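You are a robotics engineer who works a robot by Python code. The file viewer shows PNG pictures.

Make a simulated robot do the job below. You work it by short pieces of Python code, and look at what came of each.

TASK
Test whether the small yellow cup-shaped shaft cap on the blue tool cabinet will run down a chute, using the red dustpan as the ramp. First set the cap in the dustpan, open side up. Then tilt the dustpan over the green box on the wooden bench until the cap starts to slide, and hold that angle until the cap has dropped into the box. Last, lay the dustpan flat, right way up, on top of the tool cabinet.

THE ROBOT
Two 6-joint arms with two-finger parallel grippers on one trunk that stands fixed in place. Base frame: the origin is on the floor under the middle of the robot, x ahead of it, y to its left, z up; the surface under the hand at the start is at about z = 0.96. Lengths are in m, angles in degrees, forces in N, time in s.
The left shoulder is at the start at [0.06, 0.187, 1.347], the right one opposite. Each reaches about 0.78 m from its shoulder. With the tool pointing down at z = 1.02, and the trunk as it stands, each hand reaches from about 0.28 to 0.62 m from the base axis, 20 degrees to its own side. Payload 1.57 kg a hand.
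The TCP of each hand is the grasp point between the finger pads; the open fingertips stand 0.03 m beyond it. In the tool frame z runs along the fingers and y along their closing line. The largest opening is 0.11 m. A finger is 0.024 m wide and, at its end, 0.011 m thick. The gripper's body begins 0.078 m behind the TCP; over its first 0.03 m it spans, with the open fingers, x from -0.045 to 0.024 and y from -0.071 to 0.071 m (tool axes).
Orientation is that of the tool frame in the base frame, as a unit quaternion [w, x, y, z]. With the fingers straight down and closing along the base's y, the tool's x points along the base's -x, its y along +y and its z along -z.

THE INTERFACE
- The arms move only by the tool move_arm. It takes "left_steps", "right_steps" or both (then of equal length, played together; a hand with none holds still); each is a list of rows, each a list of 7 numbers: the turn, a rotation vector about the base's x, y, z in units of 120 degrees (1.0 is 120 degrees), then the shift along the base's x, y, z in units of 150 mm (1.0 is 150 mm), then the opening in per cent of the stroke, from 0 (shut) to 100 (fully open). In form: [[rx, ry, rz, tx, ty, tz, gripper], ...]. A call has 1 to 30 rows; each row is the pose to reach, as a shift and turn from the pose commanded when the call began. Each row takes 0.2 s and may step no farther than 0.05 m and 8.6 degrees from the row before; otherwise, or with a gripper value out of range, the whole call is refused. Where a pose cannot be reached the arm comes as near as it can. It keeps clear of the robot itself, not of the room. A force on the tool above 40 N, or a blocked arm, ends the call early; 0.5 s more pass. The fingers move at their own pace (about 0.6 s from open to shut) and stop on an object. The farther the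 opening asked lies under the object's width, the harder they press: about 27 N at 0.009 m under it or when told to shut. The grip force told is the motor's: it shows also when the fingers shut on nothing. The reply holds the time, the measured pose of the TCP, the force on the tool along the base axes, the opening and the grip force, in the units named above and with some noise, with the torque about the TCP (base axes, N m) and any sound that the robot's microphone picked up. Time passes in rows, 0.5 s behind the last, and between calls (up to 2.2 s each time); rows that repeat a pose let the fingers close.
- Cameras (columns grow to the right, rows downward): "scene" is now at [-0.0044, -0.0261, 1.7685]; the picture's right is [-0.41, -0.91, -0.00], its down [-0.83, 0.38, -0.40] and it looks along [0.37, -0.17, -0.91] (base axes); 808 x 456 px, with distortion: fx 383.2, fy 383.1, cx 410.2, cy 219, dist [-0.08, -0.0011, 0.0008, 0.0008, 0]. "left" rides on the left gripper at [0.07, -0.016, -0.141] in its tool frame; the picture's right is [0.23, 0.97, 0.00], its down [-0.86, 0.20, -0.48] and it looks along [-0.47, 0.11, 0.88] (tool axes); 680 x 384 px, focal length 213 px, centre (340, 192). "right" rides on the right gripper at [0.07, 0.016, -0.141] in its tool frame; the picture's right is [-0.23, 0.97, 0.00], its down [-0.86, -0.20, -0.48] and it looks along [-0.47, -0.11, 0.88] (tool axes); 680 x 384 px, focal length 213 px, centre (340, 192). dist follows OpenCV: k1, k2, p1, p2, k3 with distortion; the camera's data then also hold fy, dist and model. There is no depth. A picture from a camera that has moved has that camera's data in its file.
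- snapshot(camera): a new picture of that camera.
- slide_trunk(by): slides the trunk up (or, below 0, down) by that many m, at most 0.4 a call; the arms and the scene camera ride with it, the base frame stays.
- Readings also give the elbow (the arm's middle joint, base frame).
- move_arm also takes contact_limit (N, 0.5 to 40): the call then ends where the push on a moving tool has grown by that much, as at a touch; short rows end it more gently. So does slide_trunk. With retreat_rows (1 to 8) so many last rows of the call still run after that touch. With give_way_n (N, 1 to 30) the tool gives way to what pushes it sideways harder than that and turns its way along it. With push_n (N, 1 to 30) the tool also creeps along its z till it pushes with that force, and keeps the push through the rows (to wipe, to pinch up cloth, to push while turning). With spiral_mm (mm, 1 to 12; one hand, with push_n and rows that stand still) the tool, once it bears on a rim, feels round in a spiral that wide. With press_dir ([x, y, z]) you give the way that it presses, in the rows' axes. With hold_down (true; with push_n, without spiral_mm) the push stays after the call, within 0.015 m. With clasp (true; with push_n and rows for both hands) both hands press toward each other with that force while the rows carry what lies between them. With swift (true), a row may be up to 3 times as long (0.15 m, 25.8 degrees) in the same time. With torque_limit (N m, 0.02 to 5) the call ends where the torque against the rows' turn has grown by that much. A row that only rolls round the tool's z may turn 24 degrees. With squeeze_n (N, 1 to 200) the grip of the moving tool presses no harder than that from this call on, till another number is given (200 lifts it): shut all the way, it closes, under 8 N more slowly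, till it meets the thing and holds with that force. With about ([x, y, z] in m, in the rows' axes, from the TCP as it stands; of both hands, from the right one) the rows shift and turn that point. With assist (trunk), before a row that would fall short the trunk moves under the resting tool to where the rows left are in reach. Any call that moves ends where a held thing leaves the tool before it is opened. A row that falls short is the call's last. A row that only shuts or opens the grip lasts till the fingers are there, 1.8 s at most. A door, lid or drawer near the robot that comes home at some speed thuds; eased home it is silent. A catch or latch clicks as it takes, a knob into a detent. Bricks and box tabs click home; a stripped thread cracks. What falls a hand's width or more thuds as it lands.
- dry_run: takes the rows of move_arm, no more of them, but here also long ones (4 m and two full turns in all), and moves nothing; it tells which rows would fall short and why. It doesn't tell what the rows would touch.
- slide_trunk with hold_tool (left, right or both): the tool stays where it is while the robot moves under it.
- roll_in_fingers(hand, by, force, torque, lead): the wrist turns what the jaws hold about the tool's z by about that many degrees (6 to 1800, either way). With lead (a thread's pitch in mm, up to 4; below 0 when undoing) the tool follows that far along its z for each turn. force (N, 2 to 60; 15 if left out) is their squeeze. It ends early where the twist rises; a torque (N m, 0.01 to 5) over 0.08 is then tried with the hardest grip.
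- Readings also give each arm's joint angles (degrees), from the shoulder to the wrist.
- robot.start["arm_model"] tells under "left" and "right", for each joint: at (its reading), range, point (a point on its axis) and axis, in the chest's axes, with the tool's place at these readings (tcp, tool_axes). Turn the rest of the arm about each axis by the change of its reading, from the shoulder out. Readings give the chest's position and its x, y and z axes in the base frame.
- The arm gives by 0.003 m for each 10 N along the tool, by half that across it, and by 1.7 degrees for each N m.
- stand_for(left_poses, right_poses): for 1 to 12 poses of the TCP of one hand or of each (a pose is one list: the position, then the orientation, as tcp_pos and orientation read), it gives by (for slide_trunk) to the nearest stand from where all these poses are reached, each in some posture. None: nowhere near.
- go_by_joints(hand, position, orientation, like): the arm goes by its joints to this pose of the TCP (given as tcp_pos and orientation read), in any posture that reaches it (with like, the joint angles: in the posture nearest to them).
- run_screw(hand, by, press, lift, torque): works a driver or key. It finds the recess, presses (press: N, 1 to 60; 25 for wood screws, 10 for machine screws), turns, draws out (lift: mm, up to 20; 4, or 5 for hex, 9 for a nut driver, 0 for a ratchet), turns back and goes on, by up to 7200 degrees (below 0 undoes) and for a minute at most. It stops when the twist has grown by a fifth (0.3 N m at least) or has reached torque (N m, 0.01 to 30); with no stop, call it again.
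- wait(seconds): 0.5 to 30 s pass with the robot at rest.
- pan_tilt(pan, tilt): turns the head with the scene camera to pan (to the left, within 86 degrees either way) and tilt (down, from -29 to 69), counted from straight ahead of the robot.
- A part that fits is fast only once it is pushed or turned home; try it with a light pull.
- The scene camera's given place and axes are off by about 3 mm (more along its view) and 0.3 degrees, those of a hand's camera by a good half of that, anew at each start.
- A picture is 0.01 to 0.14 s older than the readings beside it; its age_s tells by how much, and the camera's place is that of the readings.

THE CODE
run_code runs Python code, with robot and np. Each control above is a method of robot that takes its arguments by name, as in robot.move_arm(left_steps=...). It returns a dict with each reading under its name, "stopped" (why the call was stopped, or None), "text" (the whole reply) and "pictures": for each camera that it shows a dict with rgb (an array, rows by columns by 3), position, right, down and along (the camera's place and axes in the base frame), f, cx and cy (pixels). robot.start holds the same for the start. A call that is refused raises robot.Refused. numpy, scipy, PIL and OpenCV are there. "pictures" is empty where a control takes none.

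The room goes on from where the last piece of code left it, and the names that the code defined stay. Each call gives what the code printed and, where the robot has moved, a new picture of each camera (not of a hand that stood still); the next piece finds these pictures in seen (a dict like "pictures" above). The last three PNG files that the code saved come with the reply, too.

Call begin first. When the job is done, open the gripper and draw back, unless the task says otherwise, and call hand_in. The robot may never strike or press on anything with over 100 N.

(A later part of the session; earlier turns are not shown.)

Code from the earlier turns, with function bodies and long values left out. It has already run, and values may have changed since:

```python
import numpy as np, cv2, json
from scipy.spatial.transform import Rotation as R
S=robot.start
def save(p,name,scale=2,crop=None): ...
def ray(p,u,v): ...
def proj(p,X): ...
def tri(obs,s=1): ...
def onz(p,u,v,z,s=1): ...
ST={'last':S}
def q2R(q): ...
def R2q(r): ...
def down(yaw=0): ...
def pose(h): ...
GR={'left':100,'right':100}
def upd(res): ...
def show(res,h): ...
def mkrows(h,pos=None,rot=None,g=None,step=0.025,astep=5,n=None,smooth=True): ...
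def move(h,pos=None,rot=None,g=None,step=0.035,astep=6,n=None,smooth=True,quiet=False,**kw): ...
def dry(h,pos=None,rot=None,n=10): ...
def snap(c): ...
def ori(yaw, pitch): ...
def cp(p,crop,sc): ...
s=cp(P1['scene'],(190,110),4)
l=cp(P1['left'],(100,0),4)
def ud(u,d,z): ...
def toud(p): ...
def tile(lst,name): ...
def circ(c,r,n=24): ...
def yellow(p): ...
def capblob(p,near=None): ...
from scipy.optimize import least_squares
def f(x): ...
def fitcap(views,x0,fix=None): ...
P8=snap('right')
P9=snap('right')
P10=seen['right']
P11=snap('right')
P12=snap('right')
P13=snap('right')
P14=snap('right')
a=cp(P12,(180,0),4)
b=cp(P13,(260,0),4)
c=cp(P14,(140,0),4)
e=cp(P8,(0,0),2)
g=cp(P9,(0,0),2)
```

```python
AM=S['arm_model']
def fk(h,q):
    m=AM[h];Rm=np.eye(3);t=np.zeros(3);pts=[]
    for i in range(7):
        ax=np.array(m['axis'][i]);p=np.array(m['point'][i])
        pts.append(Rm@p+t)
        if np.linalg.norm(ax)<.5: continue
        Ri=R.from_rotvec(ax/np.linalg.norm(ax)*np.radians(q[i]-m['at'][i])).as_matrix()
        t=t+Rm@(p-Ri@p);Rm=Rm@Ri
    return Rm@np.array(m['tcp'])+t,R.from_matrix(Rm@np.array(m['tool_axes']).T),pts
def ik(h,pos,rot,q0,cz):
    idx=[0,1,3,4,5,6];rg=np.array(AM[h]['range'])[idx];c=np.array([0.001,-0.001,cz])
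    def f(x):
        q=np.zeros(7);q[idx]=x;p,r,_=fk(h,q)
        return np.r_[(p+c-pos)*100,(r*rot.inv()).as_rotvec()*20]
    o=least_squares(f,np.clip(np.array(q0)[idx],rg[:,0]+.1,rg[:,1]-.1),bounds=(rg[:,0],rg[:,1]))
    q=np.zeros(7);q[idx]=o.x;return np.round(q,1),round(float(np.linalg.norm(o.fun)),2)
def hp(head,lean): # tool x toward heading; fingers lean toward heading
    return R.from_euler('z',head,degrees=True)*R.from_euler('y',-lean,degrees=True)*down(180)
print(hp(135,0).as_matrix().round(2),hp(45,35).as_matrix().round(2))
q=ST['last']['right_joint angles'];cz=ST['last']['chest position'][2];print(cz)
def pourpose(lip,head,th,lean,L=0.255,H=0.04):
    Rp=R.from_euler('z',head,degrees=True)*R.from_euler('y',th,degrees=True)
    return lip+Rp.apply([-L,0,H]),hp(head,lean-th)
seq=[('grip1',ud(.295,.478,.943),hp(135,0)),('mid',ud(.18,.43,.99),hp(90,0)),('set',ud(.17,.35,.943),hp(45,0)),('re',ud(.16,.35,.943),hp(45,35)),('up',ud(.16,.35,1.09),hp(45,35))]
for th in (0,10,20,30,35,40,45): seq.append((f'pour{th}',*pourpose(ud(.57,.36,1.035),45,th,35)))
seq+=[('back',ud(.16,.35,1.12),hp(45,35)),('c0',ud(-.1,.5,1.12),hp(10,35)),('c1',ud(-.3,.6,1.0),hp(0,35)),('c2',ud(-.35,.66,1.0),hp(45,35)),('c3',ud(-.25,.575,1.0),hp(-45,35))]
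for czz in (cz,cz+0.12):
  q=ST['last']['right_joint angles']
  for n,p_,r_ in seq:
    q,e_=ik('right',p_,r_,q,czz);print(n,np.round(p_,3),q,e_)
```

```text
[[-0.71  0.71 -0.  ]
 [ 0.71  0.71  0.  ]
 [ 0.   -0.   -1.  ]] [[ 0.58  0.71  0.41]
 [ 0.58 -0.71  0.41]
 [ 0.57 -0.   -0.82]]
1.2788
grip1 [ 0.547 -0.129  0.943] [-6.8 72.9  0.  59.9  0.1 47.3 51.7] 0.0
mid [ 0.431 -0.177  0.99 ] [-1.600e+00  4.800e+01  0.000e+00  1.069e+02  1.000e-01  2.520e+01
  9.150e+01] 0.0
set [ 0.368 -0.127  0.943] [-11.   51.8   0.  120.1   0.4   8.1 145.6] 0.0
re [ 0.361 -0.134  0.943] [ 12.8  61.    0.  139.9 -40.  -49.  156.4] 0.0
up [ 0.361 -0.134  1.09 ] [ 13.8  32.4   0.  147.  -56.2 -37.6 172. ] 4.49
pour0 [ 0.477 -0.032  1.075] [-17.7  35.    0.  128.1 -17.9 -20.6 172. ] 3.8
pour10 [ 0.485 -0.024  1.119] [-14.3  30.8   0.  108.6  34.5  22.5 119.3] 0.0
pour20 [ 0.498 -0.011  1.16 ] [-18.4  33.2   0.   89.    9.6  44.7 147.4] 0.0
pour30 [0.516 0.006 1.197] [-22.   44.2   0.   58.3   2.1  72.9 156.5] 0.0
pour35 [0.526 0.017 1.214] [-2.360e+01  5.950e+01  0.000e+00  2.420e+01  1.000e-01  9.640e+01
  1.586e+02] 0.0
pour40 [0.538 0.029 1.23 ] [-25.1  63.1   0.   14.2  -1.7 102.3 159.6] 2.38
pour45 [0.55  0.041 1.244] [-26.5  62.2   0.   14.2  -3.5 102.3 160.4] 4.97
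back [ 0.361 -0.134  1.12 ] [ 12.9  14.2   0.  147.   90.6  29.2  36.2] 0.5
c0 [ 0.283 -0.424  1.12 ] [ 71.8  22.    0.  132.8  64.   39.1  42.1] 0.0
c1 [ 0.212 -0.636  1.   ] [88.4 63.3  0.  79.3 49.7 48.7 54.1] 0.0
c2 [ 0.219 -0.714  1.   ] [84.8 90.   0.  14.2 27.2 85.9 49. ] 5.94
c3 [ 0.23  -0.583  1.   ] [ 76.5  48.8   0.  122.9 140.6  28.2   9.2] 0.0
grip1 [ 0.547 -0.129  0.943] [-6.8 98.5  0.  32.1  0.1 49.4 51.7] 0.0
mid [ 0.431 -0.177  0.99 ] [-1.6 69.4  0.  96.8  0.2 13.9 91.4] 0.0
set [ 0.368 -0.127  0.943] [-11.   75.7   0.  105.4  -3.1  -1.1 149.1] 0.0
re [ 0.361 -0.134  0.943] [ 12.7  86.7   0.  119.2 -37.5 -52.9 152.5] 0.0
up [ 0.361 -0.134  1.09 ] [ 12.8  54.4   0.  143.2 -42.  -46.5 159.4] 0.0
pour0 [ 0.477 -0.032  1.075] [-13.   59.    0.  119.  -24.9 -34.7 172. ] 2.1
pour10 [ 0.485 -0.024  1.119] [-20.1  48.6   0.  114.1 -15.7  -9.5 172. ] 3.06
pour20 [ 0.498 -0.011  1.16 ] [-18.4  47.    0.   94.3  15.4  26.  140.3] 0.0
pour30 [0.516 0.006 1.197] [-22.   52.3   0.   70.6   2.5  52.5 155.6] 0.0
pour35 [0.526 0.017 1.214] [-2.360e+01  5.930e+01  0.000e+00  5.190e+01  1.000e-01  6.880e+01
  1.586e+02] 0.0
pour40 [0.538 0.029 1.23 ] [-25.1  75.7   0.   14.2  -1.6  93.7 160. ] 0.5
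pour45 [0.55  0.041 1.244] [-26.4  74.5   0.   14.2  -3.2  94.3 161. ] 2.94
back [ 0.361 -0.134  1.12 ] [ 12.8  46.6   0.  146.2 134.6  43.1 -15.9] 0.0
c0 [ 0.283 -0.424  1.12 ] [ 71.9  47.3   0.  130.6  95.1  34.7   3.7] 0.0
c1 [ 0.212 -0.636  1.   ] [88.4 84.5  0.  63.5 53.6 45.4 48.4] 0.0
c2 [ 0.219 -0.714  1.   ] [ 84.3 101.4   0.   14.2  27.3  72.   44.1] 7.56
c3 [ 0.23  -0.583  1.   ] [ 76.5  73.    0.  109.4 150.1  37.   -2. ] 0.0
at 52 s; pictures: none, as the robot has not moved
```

```python
m=AM['right'];SH=np.array(m['point'][1]);EL=np.array(m['point'][3]);WR=np.array(m['point'][5]);at=m['at']
L1=np.linalg.norm(EL-SH);L2=np.linalg.norm(WR-EL);LT=np.linalg.norm(np.array(m['tcp'])-WR)
def elev(v): return np.degrees(np.arctan2(v[2],np.hypot(v[0],v[1])))
e1=elev(EL-SH);e2=elev(WR-EL);ef=elev(-np.array(m['axis'][4]))
def aik(pos,rot,cz):
    Rm=rot.as_matrix();w=pos-LT*Rm[:,2]-np.array([0.001,-0.001,cz])-SH
    az=np.arctan2(w[1],w[0]);r=np.linalg.norm(w)
    if r>L1+L2-0.002: return None
    a=np.degrees(np.arccos((L1**2+r*r-L2**2)/(2*L1*r)));b=np.degrees(np.arccos((L2**2+r*r-L1**2)/(2*L2*r)))
    E1=elev(w)+a;E2=elev(w)-b
    j2=at[1]+(e1-E1);j4=at[3]+((E1-E2)-(e1-e2));EF=np.radians(E2+ef-e2)
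    fx_=np.array([np.cos(az)*np.cos(EF),np.sin(az)*np.cos(EF),np.sin(EF)]);fy_=np.array([-np.sin(az),np.cos(az),0]);fz_=np.cross(fx_,fy_)
    z=Rm[:,2];j6=np.degrees(np.arccos(z@fx_));j5=np.degrees(np.arctan2(z@fy_,-(z@fz_)))
    ax=np.cross(fx_,z);ax/=np.linalg.norm(ax)
    j7=np.degrees(np.arctan2(np.cross(ax,Rm[:,1])@z,ax@Rm[:,1]))
    return np.round([-np.degrees(az),j2,j4,j5,j6,j7,r*1000],0)
print(aik(*pourpose(ud(.57,.36,1.035),45,20,35),1.2788),aik(ud(-.1,.5,1.12),hp(10,35),1.2788))
out=[]
for lean in (10,15,20,25,30,35):
 for head in (45,55,65,75):
  for czz in (1.2,1.25,1.3,1.35):
    lip=ud(.56,.36,1.035);Q=[aik(*pourpose(lip,head,th,lean),czz) for th in range(0,46,2)]
    k=next((i for i,q in enumerate(Q) if q is None or q[6]>532),len(Q));Q=np.array(Q[:k])
    if k: out.append((lean,head,czz,2*(k-1),Q[:,4].min(),np.abs(Q[:,5]).max(),np.abs(Q[:,3]).max(),Q[:,4].max()))
for o in out:
    if o[3]>=28 and o[4]>=15: print(o)
```

```text
[-18.  33.  89.   7.  88. 154. 430.] [ 72.  22. 133.  38.  68.  84. 278.]
(20, 45, 1.3, 28, np.float64(58.0), np.float64(157.0), np.float64(12.0), np.float64(134.0))
(20, 45, 1.35, 30, np.float64(50.0), np.float64(157.0), np.float64(13.0), np.float64(133.0))
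(20, 55, 1.35, 28, np.float64(61.0), np.float64(143.0), np.float64(17.0), np.float64(130.0))
(25, 45, 1.25, 28, np.float64(59.0), np.float64(157.0), np.float64(15.0), np.float64(134.0))
(25, 45, 1.3, 30, np.float64(50.0), np.float64(157.0), np.float64(17.0), np.float64(131.0))
(25, 45, 1.35, 32, np.float64(43.0), np.float64(157.0), np.float64(19.0), np.float64(129.0))
(25, 55, 1.3, 28, np.float64(62.0), np.float64(143.0), np.float64(21.0), np.float64(128.0))
(25, 55, 1.35, 30, np.float64(56.0), np.float64(144.0), np.float64(23.0), np.float64(126.0))
(30, 45, 1.2, 28, np.float64(61.0), np.float64(158.0), np.float64(19.0), np.float64(136.0))
(30, 45, 1.25, 30, np.float64(52.0), np.float64(158.0), np.float64(21.0), np.float64(131.0))
(30, 45, 1.3, 32, np.float64(43.0), np.float64(158.0), np.float64(24.0), np.float64(127.0))
(30, 45, 1.35, 34, np.float64(37.0), np.float64(158.0), np.float64(28.0), np.float64(125.0))
(30, 55, 1.25, 28, np.float64(65.0), np.float64(144.0), np.float64(26.0), np.float64(130.0))
(30, 55, 1.3, 30, np.float64(58.0), np.float64(144.0), np.float64(28.0), np.float64(125.0))
(30, 55, 1.35, 32, np.float64(52.0), np.float64(144.0), np.float64(30.0), np.float64(123.0))
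(30, 65, 1.35, 28, np.float64(69.0), np.float64(131.0), np.float64(30.0), np.float64(118.0))
(35, 45, 1.2, 30, np.float64(54.0), np.float64(159.0), np.float64(25.0), np.float64(133.0))
(35, 45, 1.25, 32, np.float64(45.0), np.float64(158.0), np.float64(28.0), np.float64(128.0))
(35, 45, 1.3, 36, np.float64(37.0), np.float64(158.0), np.float64(34.0), np.float64(133.0))
(35, 45, 1.35, 36, np.float64(31.0), np.float64(158.0), np.float64(40.0), np.float64(121.0))
(35, 55, 1.2, 28, np.float64(68.0), np.float64(146.0), np.float64(30.0), np.float64(133.0))
(35, 55, 1.25, 30, np.float64(60.0), np.float64(145.0), np.float64(32.0), np.float64(127.0))
(35, 55, 1.3, 34, np.float64(54.0), np.float64(145.0), np.float64(35.0), np.float64(130.0))
(35, 55, 1.35, 34, np.float64(48.0), np.float64(145.0), np.float64(38.0), np.float64(119.0))
(35, 65, 1.3, 30, np.float64(71.0), np.float64(132.0), np.float64(34.0), np.float64(126.0))
(35, 65, 1.35, 32, np.float64(67.0), np.float64(132.0), np.float64(36.0), np.float64(123.0))
at 52 s; pictures: none, as the robot has not moved
```

```python
ef=elev(np.array(m['axis'][4]))
print(aik(*pourpose(ud(.57,.36,1.035),45,20,35),1.2788),aik(ud(-.1,.5,1.12),hp(10,35),1.2788))
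out=[]
for lean in (10,15,20,25,30,35):
 for head in (45,55,65,75):
  for czz in (1.2,1.25,1.3,1.35,1.4):
    lip=ud(.55,.355,1.035);Q=[aik(*pourpose(lip,head,th,lean),czz) for th in range(0,46,2)]
    k=next((i for i,q in enumerate(Q) if q is None or q[6]>534),len(Q));Q=np.array(Q[:k])
    if k: out.append((lean,head,czz,2*(k-1),*map(int,(Q[:,4].min(),np.abs(Q[:,5]).max(),np.abs(Q[:,3]).max(),Q[:,4].max()))))
for o in out:
    if o[3]>=28 and o[4]>=12: print(o)
```

```text
[-18.  33.  89.   9.  45. 147. 430.] [ 72.  22. 133.  64.  39.  42. 278.]
(15, 45, 1.35, 28, 14, 160, 31, 88)
(15, 55, 1.4, 28, 19, 148, 35, 86)
(20, 45, 1.25, 28, 23, 159, 27, 99)
(20, 45, 1.3, 30, 15, 159, 41, 95)
(20, 55, 1.3, 28, 26, 146, 36, 91)
(20, 55, 1.35, 30, 21, 147, 46, 90)
(20, 55, 1.4, 30, 17, 148, 59, 81)
(25, 45, 1.2, 28, 26, 158, 32, 101)
(25, 45, 1.25, 30, 18, 159, 47, 95)
(25, 45, 1.3, 32, 14, 159, 75, 91)
(25, 45, 1.35, 34, 12, 160, 107, 90)
(25, 55, 1.25, 28, 30, 144, 41, 92)
(25, 55, 1.3, 30, 24, 146, 53, 88)
(25, 55, 1.35, 32, 21, 147, 67, 86)
(25, 55, 1.4, 32, 18, 147, 82, 77)
(25, 65, 1.35, 28, 33, 132, 45, 79)
(25, 65, 1.4, 30, 29, 134, 51, 78)
(30, 45, 1.2, 30, 22, 158, 49, 98)
(30, 45, 1.25, 32, 17, 158, 75, 92)
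(30, 45, 1.3, 34, 15, 159, 105, 88)
(30, 45, 1.35, 36, 13, 160, 126, 86)
(30, 55, 1.2, 28, 34, 143, 45, 96)
(30, 55, 1.25, 30, 29, 144, 56, 89)
(30, 55, 1.3, 32, 25, 145, 70, 85)
(30, 55, 1.35, 34, 22, 146, 85, 82)
(30, 55, 1.4, 36, 19, 147, 98, 82)
(30, 65, 1.3, 30, 37, 131, 50, 88)
(30, 65, 1.35, 32, 34, 132, 57, 84)
(30, 65, 1.4, 32, 31, 133, 63, 75)
(35, 45, 1.2, 32, 21, 157, 72, 94)
(35, 45, 1.25, 34, 18, 158, 100, 88)
(35, 45, 1.3, 36, 16, 159, 122, 84)
(35, 45, 1.35, 38, 13, 159, 135, 82)
(35, 45, 1.4, 40, 12, 160, 141, 81)
(35, 55, 1.2, 30, 34, 143, 57, 93)
(35, 55, 1.25, 32, 30, 143, 70, 87)
(35, 55, 1.3, 36, 26, 146, 85, 91)
(35, 55, 1.35, 36, 23, 146, 97, 79)
(35, 55, 1.4, 38, 20, 147, 107, 78)
(35, 65, 1.25, 28, 42, 128, 53, 83)
(35, 65, 1.3, 32, 38, 130, 60, 85)
(35, 65, 1.35, 34, 35, 132, 66, 81)
(35, 65, 1.4, 36, 32, 133, 72, 79)
(35, 75, 1.35, 28, 51, 114, 47, 78)
(35, 75, 1.4, 28, 48, 113, 49, 70)
at 52 s; pictures: none, as the robot has not moved
```

```python
res=move('right',ud(0.295,0.478,1.02),down(-45),g=50,step=0.025,quiet=True)
res=move('right',ud(0.295,0.478,0.985),down(-45),step=0.02)
p=snap('right');print(toud(pose('right')[0]))
save(p,'a.png',4,(180,0,500,240))
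print(proj(p,[ud(.295,.452,.95),ud(.295,.572,.955)]))
```

```text
t 53.9 stopped None | right [0.546, -0.1303, 0.9847] [0.001, 0.384, 0.923, 0.0] F [-0.1, -0.7, -0.2] T [-0.02, 0.01, 0.01] w 0.0554 gf 0.1 J [-6.7, 65.7, 0.0, 64.7, 0.0, 49.5, 51.8] elb [0.3313, -0.1574, 1.368]
[0.2939 0.4782 0.9847]
[[332.06531411 139.19287101]
 [359.39020323 248.59670879]]
at 54 s; pictures: scene, right, a.png
```

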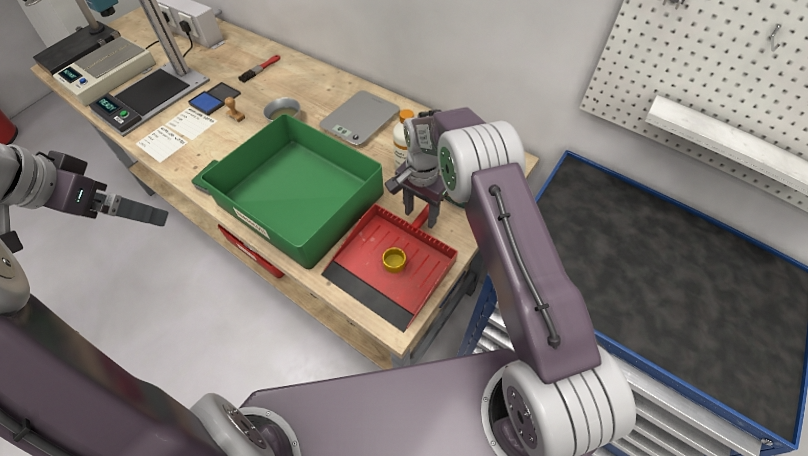

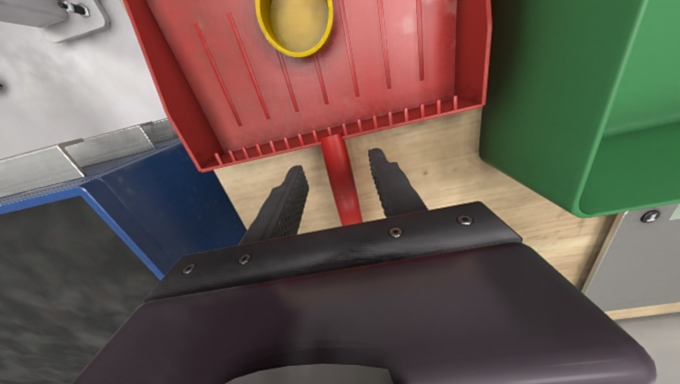

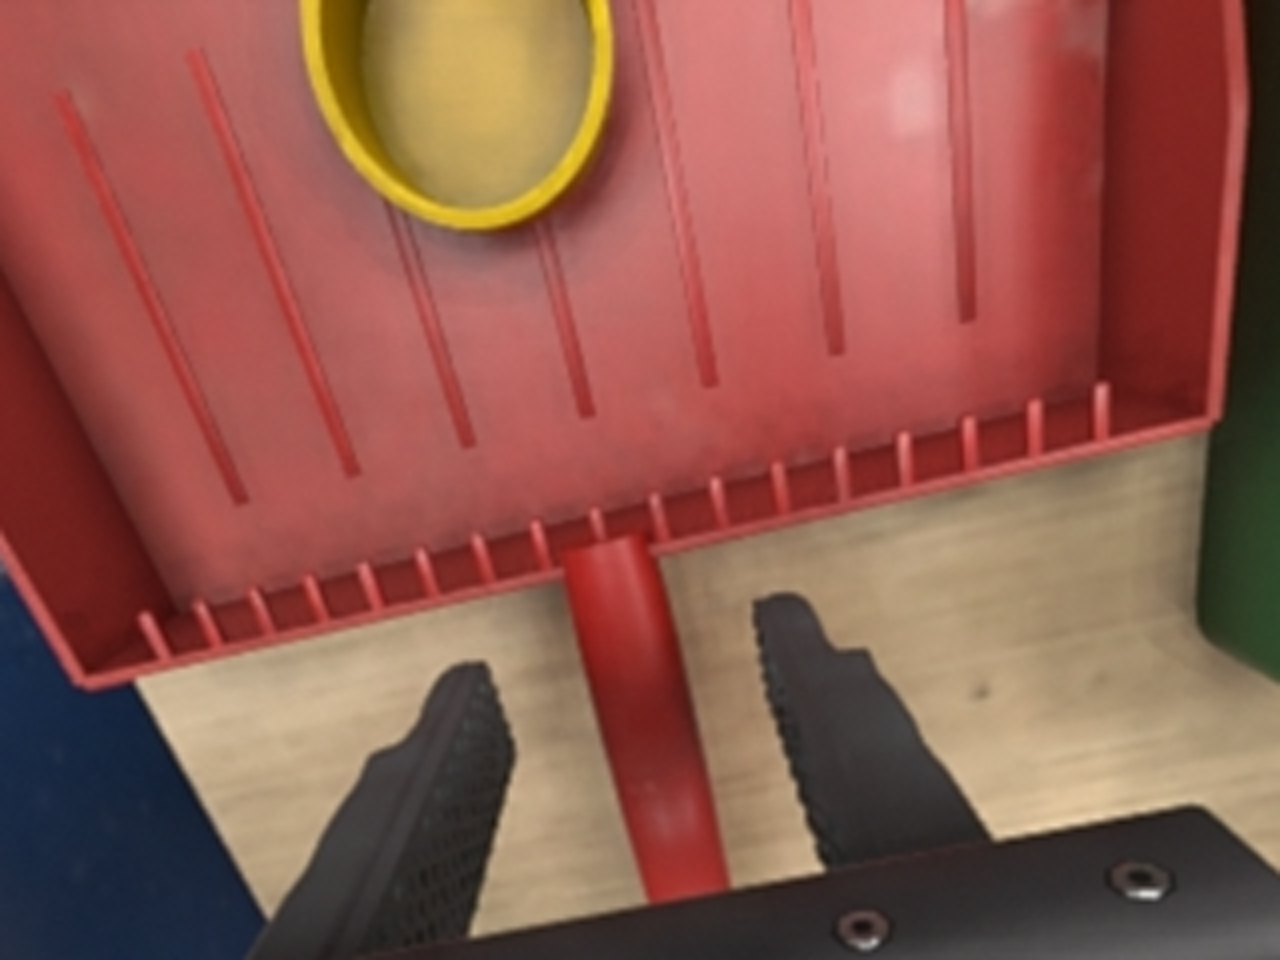

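```python
res=move('right',ud(0.295,0.478,0.944),down(-45),step=0.008,contact_limit=4)
assert res['stopped'] is None
res=move('right',g=0,n=6,squeeze_n=200)
G0=snap('right');L0=snap('left')
res=upd(robot.wait(seconds=1));show(res,'right')
res=move('right',pose('right')[0]+[0,0,0.015],n=6)
res=upd(robot.wait(seconds=1));show(res,'right')
G1=snap('right');L1_=snap('left')
tile([(G0,(180,0,500,240),2),(G1,(180,0,500,240),2)],'a.png')
tile([(L0,(100,0,300,170),3),(L1_,(100,0,300,170),3)],'b.png')
```

```text
t 56.2 stopped None | right [0.546, -0.1289, 0.9444] [0.002, 0.38, 0.925, 0.0] F [-0.3, -0.2, -0.9] T [-0.01, 0.0, 0.02] w 0.0554 gf 0.0 J [-6.8, 72.1, 0.0, 61.1, -0.1, 46.7, 51.5] elb [0.3424, -0.1557, 1.3371]
t 57.7 stopped None | right [0.5459, -0.1288, 0.9446] [0.0, 0.379, 0.925, 0.0] F [-0.5, -0.8, 0.0] T [0.18, -0.05, 0.09] w 0.0217 gf 26.9 J [-6.8, 72.1, 0.0, 61.0, 0.1, 46.8, 51.3] elb [0.3424, -0.1557, 1.3371]
t 58.7 stopped None | right [0.5459, -0.1289, 0.9446] [0.001, 0.379, 0.925, 0.0] F [0.0, 0.7, -1.7] T [-0.03, 0.03, 0.05] w 0.0217 gf 27.1 J [-6.8, 72.0, 0.0, 61.1, 0.1, 46.8, 51.4] elb [0.3424, -0.1557, 1.3371]
t 61.1 stopped None | right [0.5478, -0.1277, 0.9584] [0.001, 0.379, 0.925, 0.0] F [-0.7, 0.0, -2.4] T [-0.15, -0.15, 0.01] w 0.0217 gf 26.9 J [-6.9, 69.6, 0.0, 62.7, 0.0, 47.5, 51.6] elb [0.3365, -0.1524, 1.3497]
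t 62.1 stopped None | right [0.5477, -0.1277, 0.9583] [0.001, 0.379, 0.925, 0.0] F [0.9, 0.1, -2.0] T [-0.23, -0.22, -0.02] w 0.0217 gf 26.7 J [-6.9, 69.6, 0.0, 62.7, 0.0, 47.5, 51.5] elb [0.3365, -0.1524, 1.3497]
at 62 s; pictures: scene, right, a.png, b.png
```

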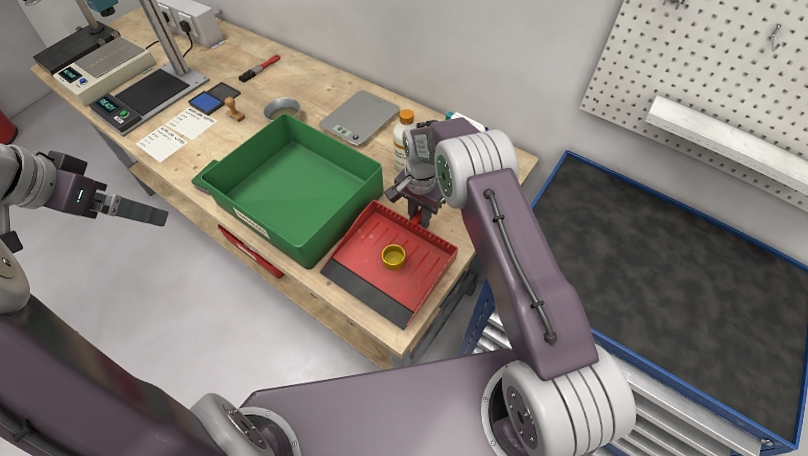

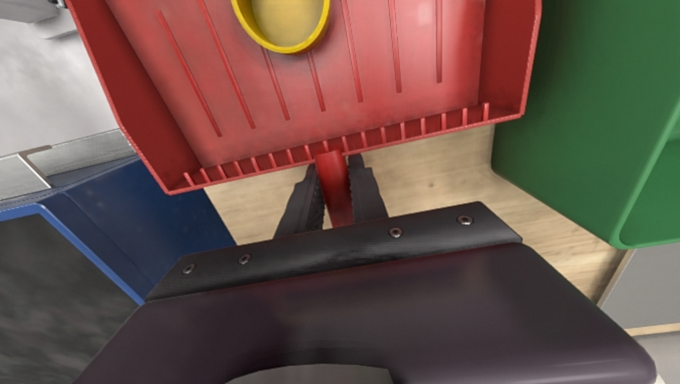

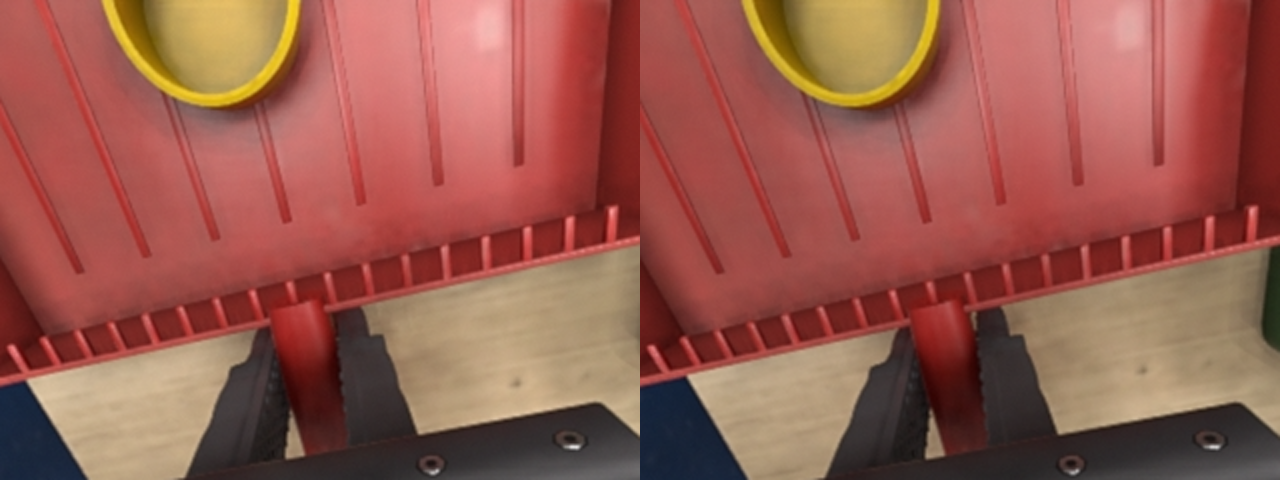

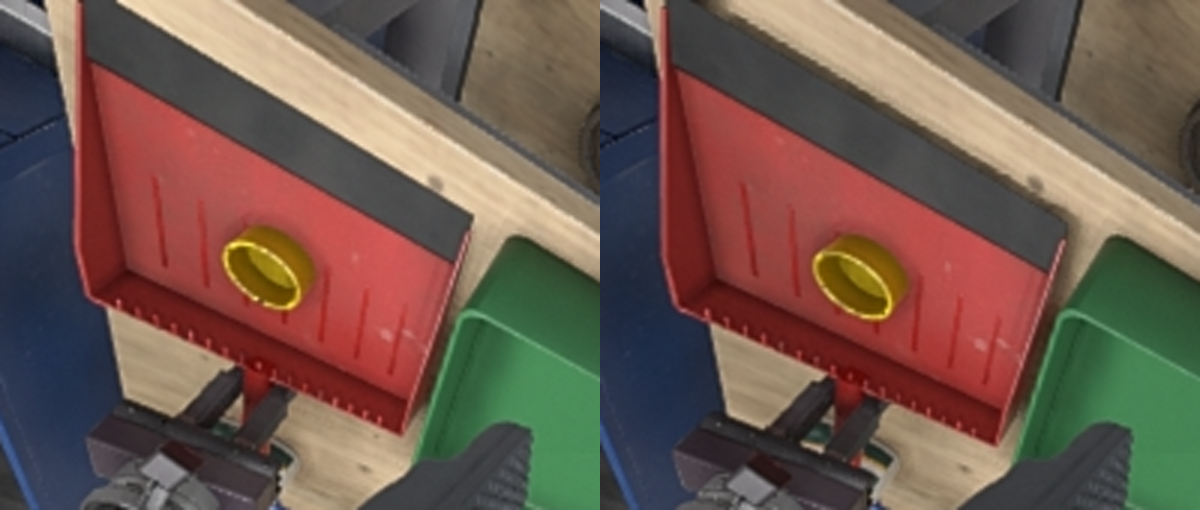

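```python
def rows_from(h,wps,g=None):
    p0,r0=pose(h);g=GR[h] if g is None else g
    return [[float(x) for x in [*(np.degrees((r*r0.inv()).as_rotvec())/120),*((np.array(p)-p0)/0.15),g]] for p,r in wps]
def path(h,wps,g=None,quiet=False,**kw):
    res=upd(robot.move_arm(**{h+'_steps':rows_from(h,wps,g)},**kw))
    if not quiet: show(res,h)
    return res
def hv(head): return np.array([np.cos(np.radians(head)),np.sin(np.radians(head)),0])
sm=lambda t:t*t*(3-2*t)
res=move('right',ud(0.275,0.465,0.995),hp(135,0),n=8)
wps=[]
for t in np.linspace(0,1,31)[1:]:
    s_=sm(t);head=135-90*s_
    c=ud(0.275+0.01*s_-0.03*np.sin(np.pi*s_),0.332+0.013*s_,0.995)
    wps.append((c-0.133*hv(head),hp(head,0)))
cz=ST['last']['chest position'][2]
for w in wps[::5]+[wps[-1]]: print(toud(w[0]),aik(*w,cz))
print(robot.dry_run(right_steps=rows_from('right',wps))['text'])
res=path('right',wps)
```

```text
t 64.0 stopped None | right [0.5222, -0.1351, 0.9959] [-0.004, 0.384, 0.923, 0.001] F [0.2, 0.0, -2.7] T [-0.19, -0.19, -0.02] w 0.0217 gf 27.1 J [-6.2, 59.7, 0.0, 75.3, 0.6, 45.1, 50.8] elb [0.3208, -0.1599, 1.395]
[0.274 0.465 0.995] [ -6.  60.  75.   0.  45.  52. 467.]
[0.2448 0.4646 0.995 ] [ -4.  56.  84.   0.  40.  58. 445.]
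[0.1923 0.454  0.995 ] [ -0.  50.  99.   0.  31.  73. 399.]
[0.1497 0.4255 0.995 ] [  1.  45. 114.   0.  21.  93. 349.]
[0.1386 0.3865 0.995 ] [ -2.  41. 124.   0.  15. 118. 314.]
[0.1473 0.3545 0.995 ] [ -8.  40. 127.   0.  13. 138. 301.]
[0.152 0.345 0.995] [-10.  40. 128.   0.  12. 145. 299.]
every row is in reach
t 70.2 stopped None | right [0.3517, -0.1374, 0.995] [0.001, 0.924, 0.383, -0.002] F [-0.5, 0.4, -2.6] T [-0.15, 0.2, 0.03] w 0.0217 gf 27.5 J [-9.9, 40.0, 0.0, 127.8, -0.6, 12.4, 145.3] elb [0.2637, -0.1524, 1.4763]
at 70 s; pictures: scene, right
```

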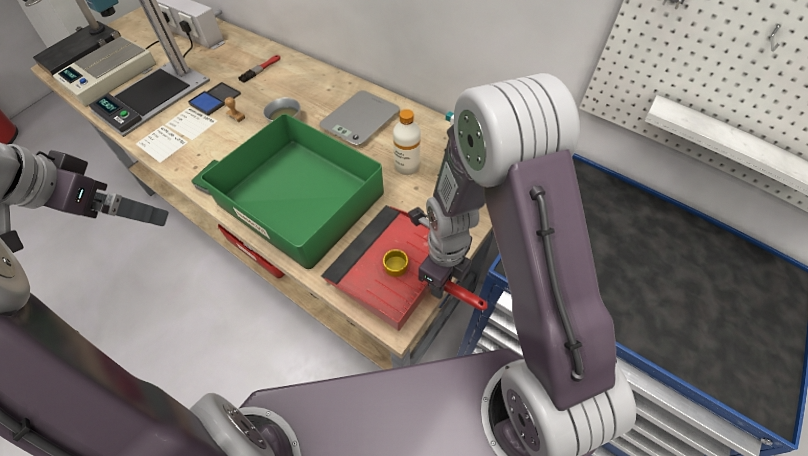

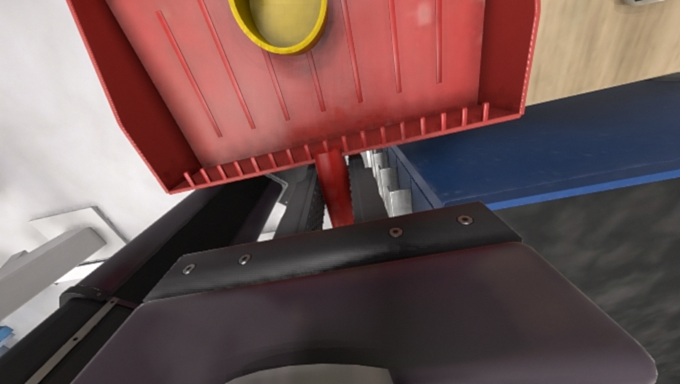

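```python
res=move('right',ud(0.175,0.345,0.96),hp(45,0),n=8)
res=move('right',ud(0.175,0.345,0.940),hp(45,0),n=14,smooth=False,contact_limit=3)
res=upd(robot.wait(seconds=1));show(res,'right')
```

```text
t 72.1 stopped None | right [0.3661, -0.1205, 0.9597] [0.001, 0.924, 0.383, -0.001] F [-0.9, -0.2, -3.0] T [-0.2, 0.17, 0.02] w 0.0217 gf 26.7 J [-12.5, 48.2, 0.0, 121.5, -0.8, 10.3, 148.2] elb [0.2912, -0.1377, 1.4451]
t 75.5 stopped stopped in row 14 (right hand): the force on the tool changed by as much as was asked; the commanded pose now lies on the row's line, as far along as the tool got | right [0.3688, -0.1187, 0.9444] [0.0, 0.923, 0.384, 0.003] F [-0.5, 0.3, -1.0] T [0.02, -0.02, 0.05] w 0.0217 gf 27.3 J [-12.3, 51.3, 0.0, 120.6, 0.6, 7.8, 146.5] elb [0.2965, -0.1364, 1.4341]
   >> stopped in row 14 (right hand): the force on the tool changed by as much as was asked; the commanded pose now lies on the row's line, as far along as the tool got
t 76.5 stopped None | right [0.3686, -0.1187, 0.9444] [0.0, 0.924, 0.384, 0.003] F [0.0, -0.1, -2.2] T [-0.15, -0.01, -0.04] w 0.0217 gf 27.9 J [-12.3, 51.3, 0.0, 120.6, 0.8, 7.8, 146.4] elb [0.2965, -0.1364, 1.4341]
at 77 s; pictures: scene, right
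```

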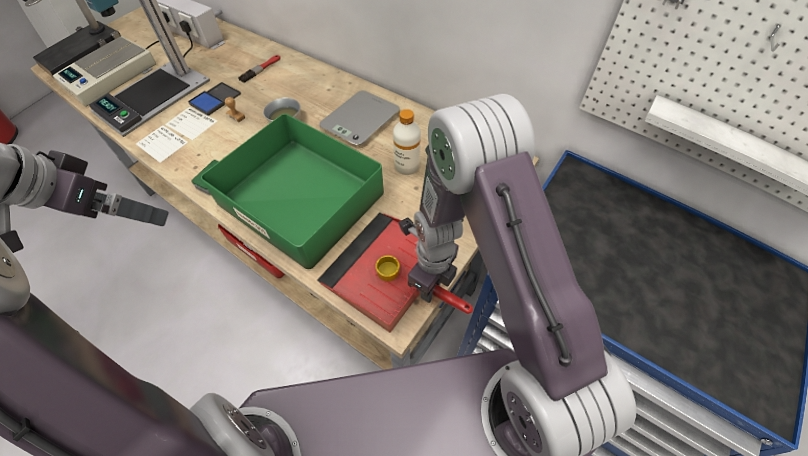

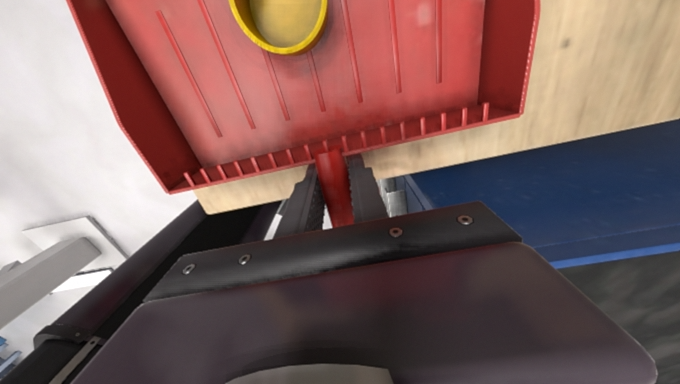

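```python
pset=pose('right')[0];print(toud(pset))
res=move('right',g=50,n=4)
res=move('right',ud(0.175,0.345,1.03),hp(45,0),step=0.02)
for czz in (1.279,1.35):
  print(czz)
  for t in np.linspace(0,1,6): print(' lean',aik(ud(.175-.025*t,.345,1.03-.03*t),hp(45,35*t),czz))
  print(' grip',aik(ud(.17,.345,.944),hp(45,35),czz))
  for z in (1.0,1.05,1.08): print(' up',aik(ud(.17,.345,z),hp(45,35),czz))
  for t in np.linspace(0,1,4):
    p_,r_=pourpose(ud(.55,.365,1.04),55,0,35,L=.245)
    print(' go',aik(ud(.17,.345,1.08)*(1-t)+p_*t,hp(45+10*t,35),czz))
```

```text
[0.1767 0.3446 0.9444]
t 78.1 stopped None | right [0.3693, -0.1183, 0.9445] [0.0, 0.924, 0.384, 0.003] F [1.1, -0.9, 0.7] T [0.02, 0.01, 0.01] w 0.0546 gf 0.0 J [-12.4, 51.4, 0.0, 120.3, 0.5, 8.1, 146.7] elb [0.2965, -0.1364, 1.4341]
t 80.0 stopped None | right [0.3673, -0.1202, 1.0301] [0.001, 0.924, 0.383, -0.004] F [0.6, 0.7, 0.0] T [0.01, 0.02, 0.0] w 0.0546 gf 0.0 J [-12.4, 34.9, 0.0, 123.8, -0.6, 21.6, 147.8] elb [0.2467, -0.1428, 1.4946]
1.279
 lean [-12.  35. 123.   0.  22. 147. 315.]
 lean [ -8.  34. 131.  23.  11. 121. 287.]
 lean [ -4.  34. 137. 101.   9.  38. 261.]
 lean [  1.  37. 142. 131.  20.   3. 239.]
 lean [  7.  41. 146. 136.  33. -10. 223.]
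 lean [ 14.  47. 148. 135.  44. -19. 214.]
 grip [ 10.  61. 140. 142.  49. -22. 249.]
 up [ 10.  47. 146. 137.  43. -15. 224.]
 up [ 10.  33. 149. 127.  36.  -2. 211.]
 up [ 10.  25. 149. 117.  32.   9. 209.]
 go [ 10.  25. 149. 117.  32.   9. 209.]
 go [  5.  29. 137. 106.  29.  24. 260.]
 go [  2.  34. 124.  90.  27.  42. 313.]
 go [ -0.  40. 109.  74.  29.  59. 367.]
1.35
 lean [-12.  49. 121.   0.  10. 147. 324.]
 lean [ -8.  49. 128. 115.   5.  29. 299.]
 lean [ -4.  51. 133. 147.  17.  -8. 277.]
 lean [  1.  54. 137. 148.  30. -16. 261.]
 lean [  7.  59. 139. 146.  41. -22. 251.]
 lean [ 14.  65. 140. 141.  52. -27. 249.]
 grip [ 10.  77. 129. 144.  53. -26. 294.]
 up [ 10.  64. 138. 143.  51. -23. 258.]
 up [ 10.  52. 144. 139.  46. -18. 232.]
 up [ 10.  44. 147. 136.  42. -13. 221.]
 go [ 10.  44. 147. 136.  42. -13. 221.]
 go [  5.  45. 135. 126.  35.   1. 270.]
 go [  2.  47. 122. 111.  30.  18. 321.]
 go [ -0.  52. 107.  92.  28.  39. 374.]
at 80 s; pictures: scene, right
```

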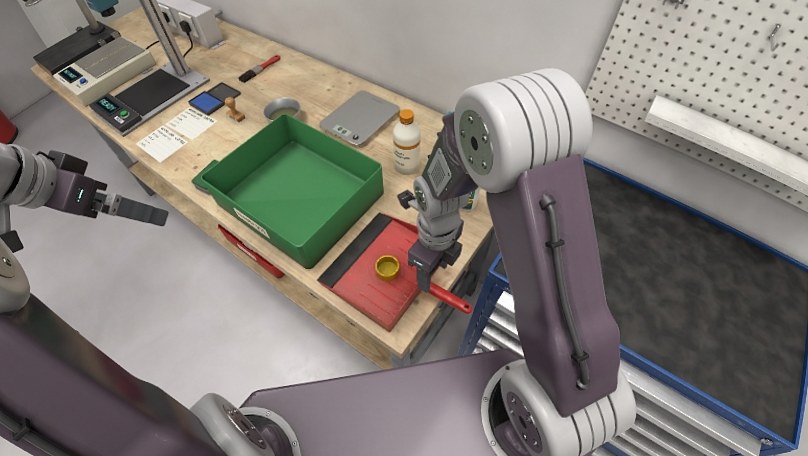

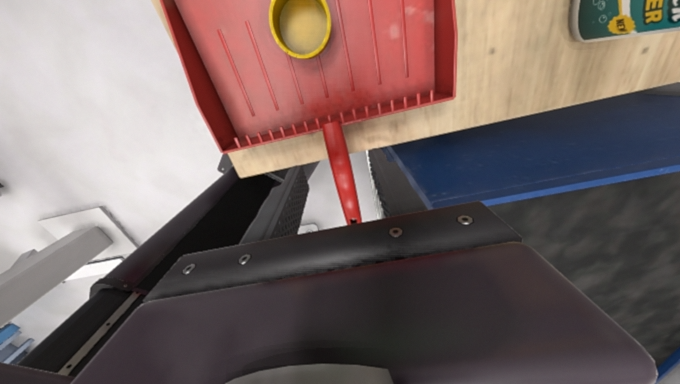

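```python
cz=ST['last']['chest position'][2]
wps=[]
for t in np.linspace(0,1,31)[1:]:
    s_=sm(t);wps.append((ud(.175+.075*min(1,s_*1.6),.345,1.03+.03*s_),hp(45+30*np.sin(np.pi*s_),35*s_)))
for w in wps[::4]+[wps[-1]]: print(aik(*w,cz))
d_=robot.dry_run(right_steps=rows_from('right',wps))['text'];print(d_)
if 'every row' in d_:
    res=path('right',wps)
    res=upd(robot.slide_trunk(by=0.10,hold_tool='right'));show(res,'right')
```

```text
[-12.  35. 123.   0.  21. 147. 315.]
[-12.  35. 124.   5.  20. 135. 314.]
[-10.  35. 123.  19.  19. 109. 317.]
[ -8.  36. 120.  35.  22.  82. 328.]
[ -6.  37. 118.  50.  25.  66. 336.]
[ -4.  36. 124.  77.  24.  47. 312.]
[ -4.  34. 132. 109.  25.  26. 282.]
[ -5.  33. 136. 126.  28.  15. 265.]
[ -5.  33. 136. 127.  28.  14. 264.]
every row is in reach
t 86.3 stopped None | right [0.4191, -0.067, 1.0606] [-0.115, 0.882, 0.363, 0.279] F [-0.1, 0.1, -0.4] T [0.01, 0.01, -0.02] w 0.0546 gf 0.1 J [-4.4, 33.0, 0.0, 136.9, 127.5, 28.1, 14.2] elb [0.2447, -0.1746, 1.5005]
t 88.4 stopped None | right [0.4202, -0.068, 1.059] [-0.115, 0.882, 0.363, 0.279] F [0.5, -0.1, 0.2] T [0.01, 0.0, 0.01] w 0.0546 gf 0.1 J [-4.4, 56.0, 0.0, 130.3, 144.5, 40.2, -6.2] elb [0.3158, -0.1702, 1.5072]
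at 88 s; pictures: scene, right, left
```

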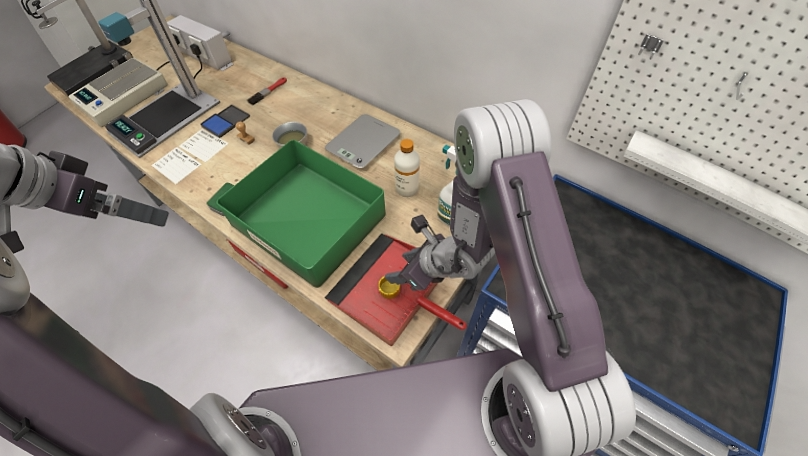

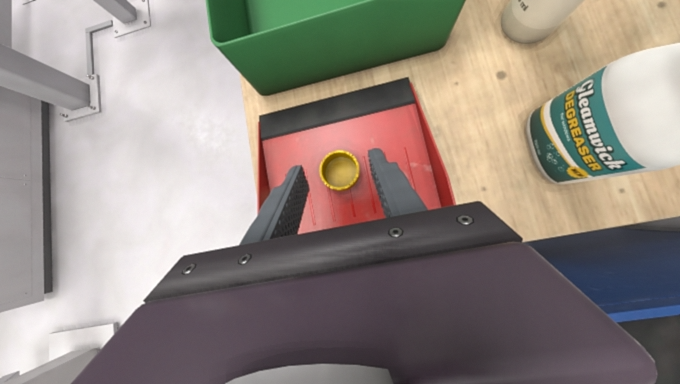

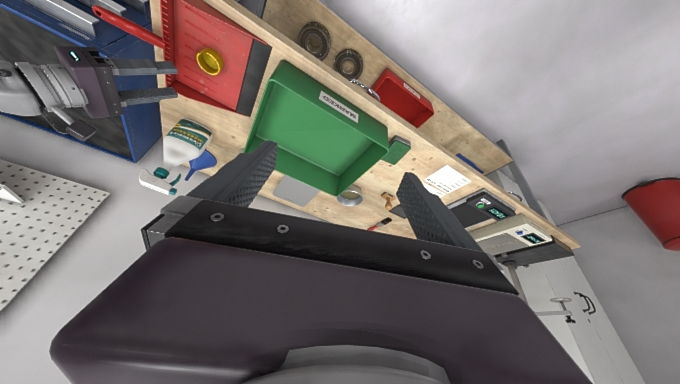

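```python
dry('right',ud(.16,.3446,.995),hp(45,35))
res=move('right',ud(.16,.3446,.995),hp(45,35),step=0.02)
p=snap('right');Q0=p
print(toud(pose('right')[0]))
save(p,'a.png',4,(180,0,500,260))
print((proj(p,[ud(.207,.3446,.9505),ud(.15,.3446,.955)])-[180,0])*4)
dry('right',ud(.168,.3446,.945),hp(45,35))
```

```text
every row is in reach
t 90.8 stopped None | right [0.3575, -0.1306, 0.9964] [-0.117, 0.88, 0.367, 0.278] F [-0.4, -0.5, 0.3] T [0.0, -0.02, 0.01] w 0.0546 gf 0.0 J [12.4, 72.1, 0.0, 133.9, 142.3, 53.1, -27.4] elb [0.3352, -0.2492, 1.4344]
[0.1604 0.3451 0.9964]
[[631.84242781 584.10420411]
 [673.02491214 810.0826456 ]]
every row is in reach
at 91 s; pictures: scene, right, a.png
```

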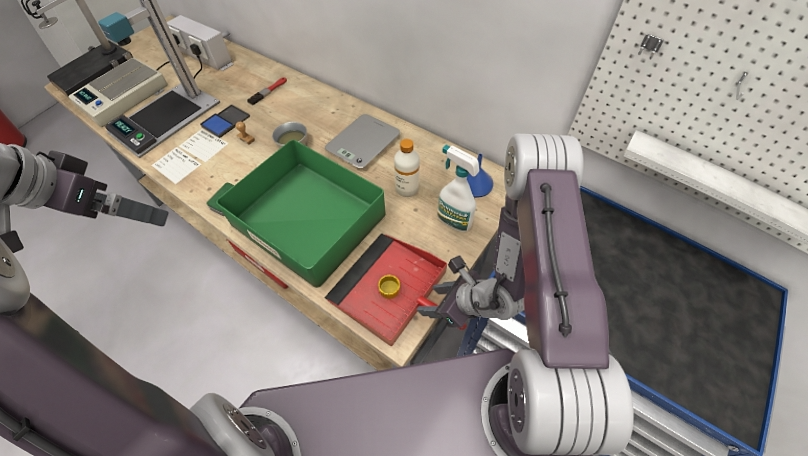

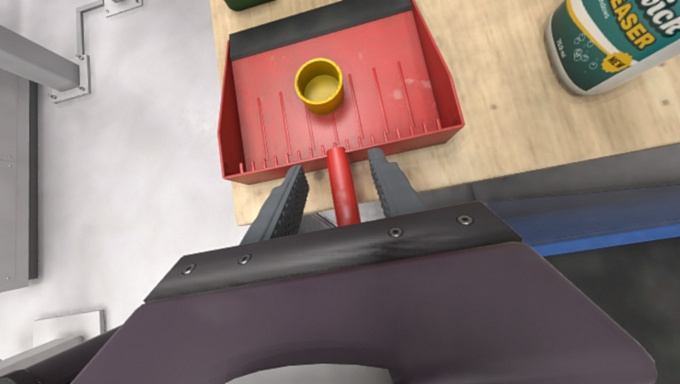

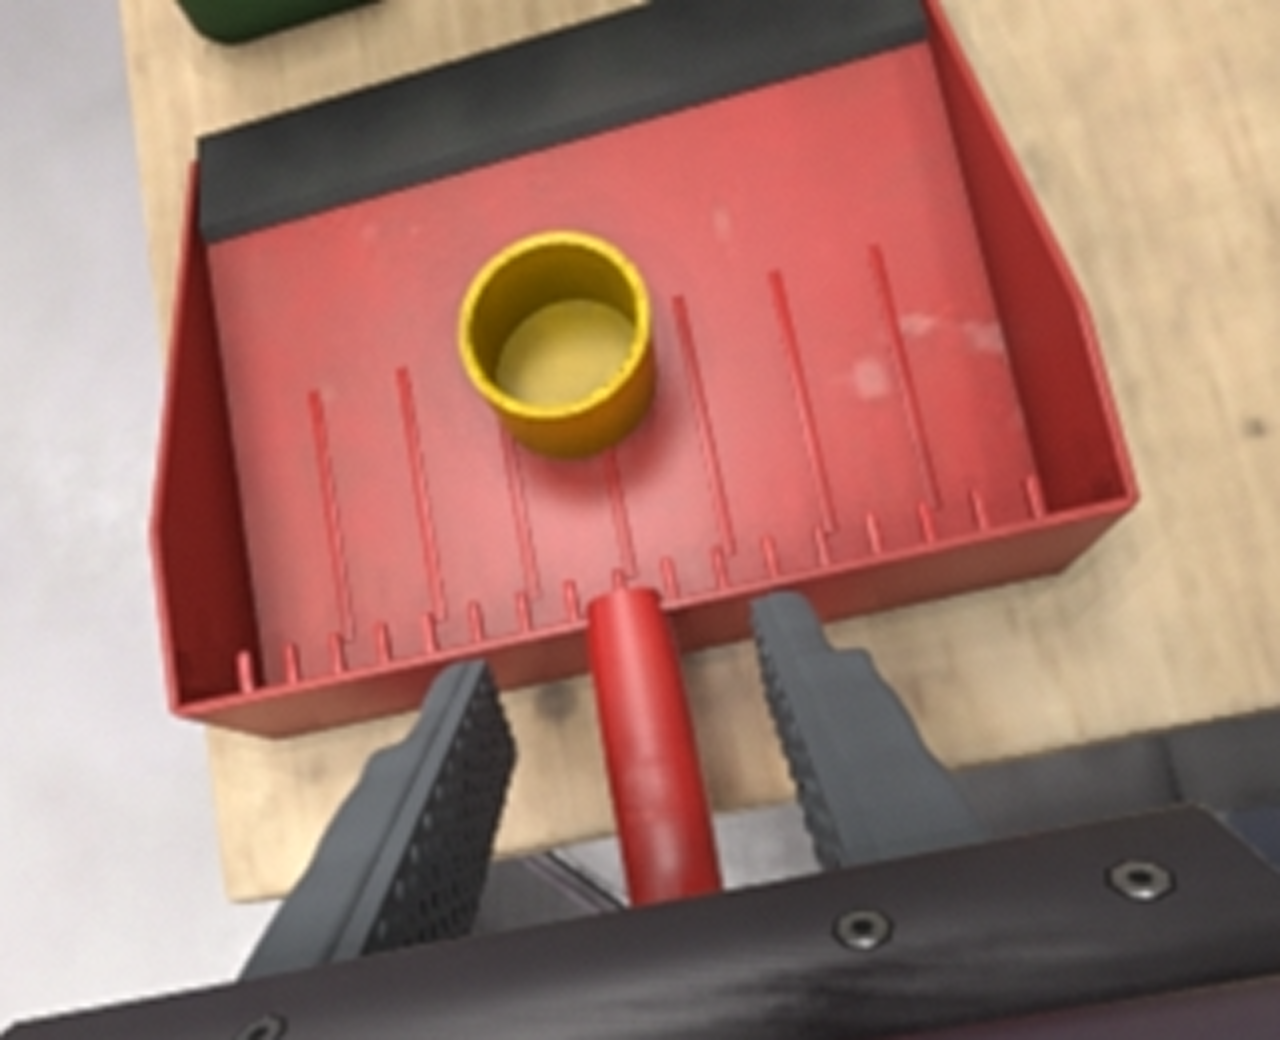

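```python
res=move('right',ud(.166,.3435,.945),hp(45,35),step=0.008,contact_limit=4)
assert res['stopped'] is None
res=move('right',g=0,n=6,squeeze_n=200)
res=upd(robot.wait(seconds=1));show(res,'right')
G0=snap('right');pg,rg=pose('right');print(toud(pg),np.degrees((rg*hp(45,35).inv()).as_rotvec()))
res=move('right',pg+[0,0,0.018],n=6)
res=upd(robot.wait(seconds=1));show(res,'right')
G1=snap('right')
tile([(G0,(180,0,500,240),2),(G1,(180,0,500,240),2)],'a.png')
```

```text
t 93.5 stopped None | right [0.3592, -0.1246, 0.9443] [-0.117, 0.882, 0.362, 0.278] F [-0.6, -0.4, -0.2] T [-0.01, -0.03, -0.03] w 0.0546 gf 0.0 J [10.6, 82.8, 0.0, 124.3, 144.2, 54.5, -27.2] elb [0.3423, -0.2431, 1.3818]
t 95.0 stopped None | right [0.3592, -0.1245, 0.9441] [-0.115, 0.882, 0.363, 0.277] F [0.0, 0.8, 0.1] T [-0.04, -0.03, -0.02] w 0.0215 gf 26.8 J [10.5, 82.7, 0.0, 124.3, 144.4, 54.4, -27.1] elb [0.3429, -0.2385, 1.381]
t 96.0 stopped None | right [0.3592, -0.1245, 0.9441] [-0.115, 0.882, 0.363, 0.277] F [-0.3, -0.4, -0.2] T [-0.03, 0.02, 0.0] w 0.0215 gf 27.0 J [10.5, 82.7, 0.0, 124.3, 144.4, 54.4, -27.1] elb [0.3429, -0.2385, 1.381]
[0.166  0.342  0.9441] [ 0.00945074  0.13329406 -0.22757248]
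t 97.5 stopped None | right [0.3592, -0.1249, 0.9618] [-0.113, 0.883, 0.363, 0.277] F [0.0, 0.0, -2.7] T [-0.23, 0.24, 0.01] w 0.0215 gf 26.4 J [10.3, 79.1, 0.0, 127.9, 144.8, 54.4, -27.3] elb [0.3426, -0.2405, 1.4005]
t 98.5 stopped None | right [0.3589, -0.1249, 0.9618] [-0.113, 0.882, 0.363, 0.277] F [0.0, -0.8, -2.6] T [-0.23, 0.23, 0.01] w 0.0215 gf 27.0 J [10.3, 79.1, 0.0, 128.0, 144.8, 54.5, -27.4] elb [0.3426, -0.2405, 1.4005]
at 99 s; pictures: scene, right, a.png
```

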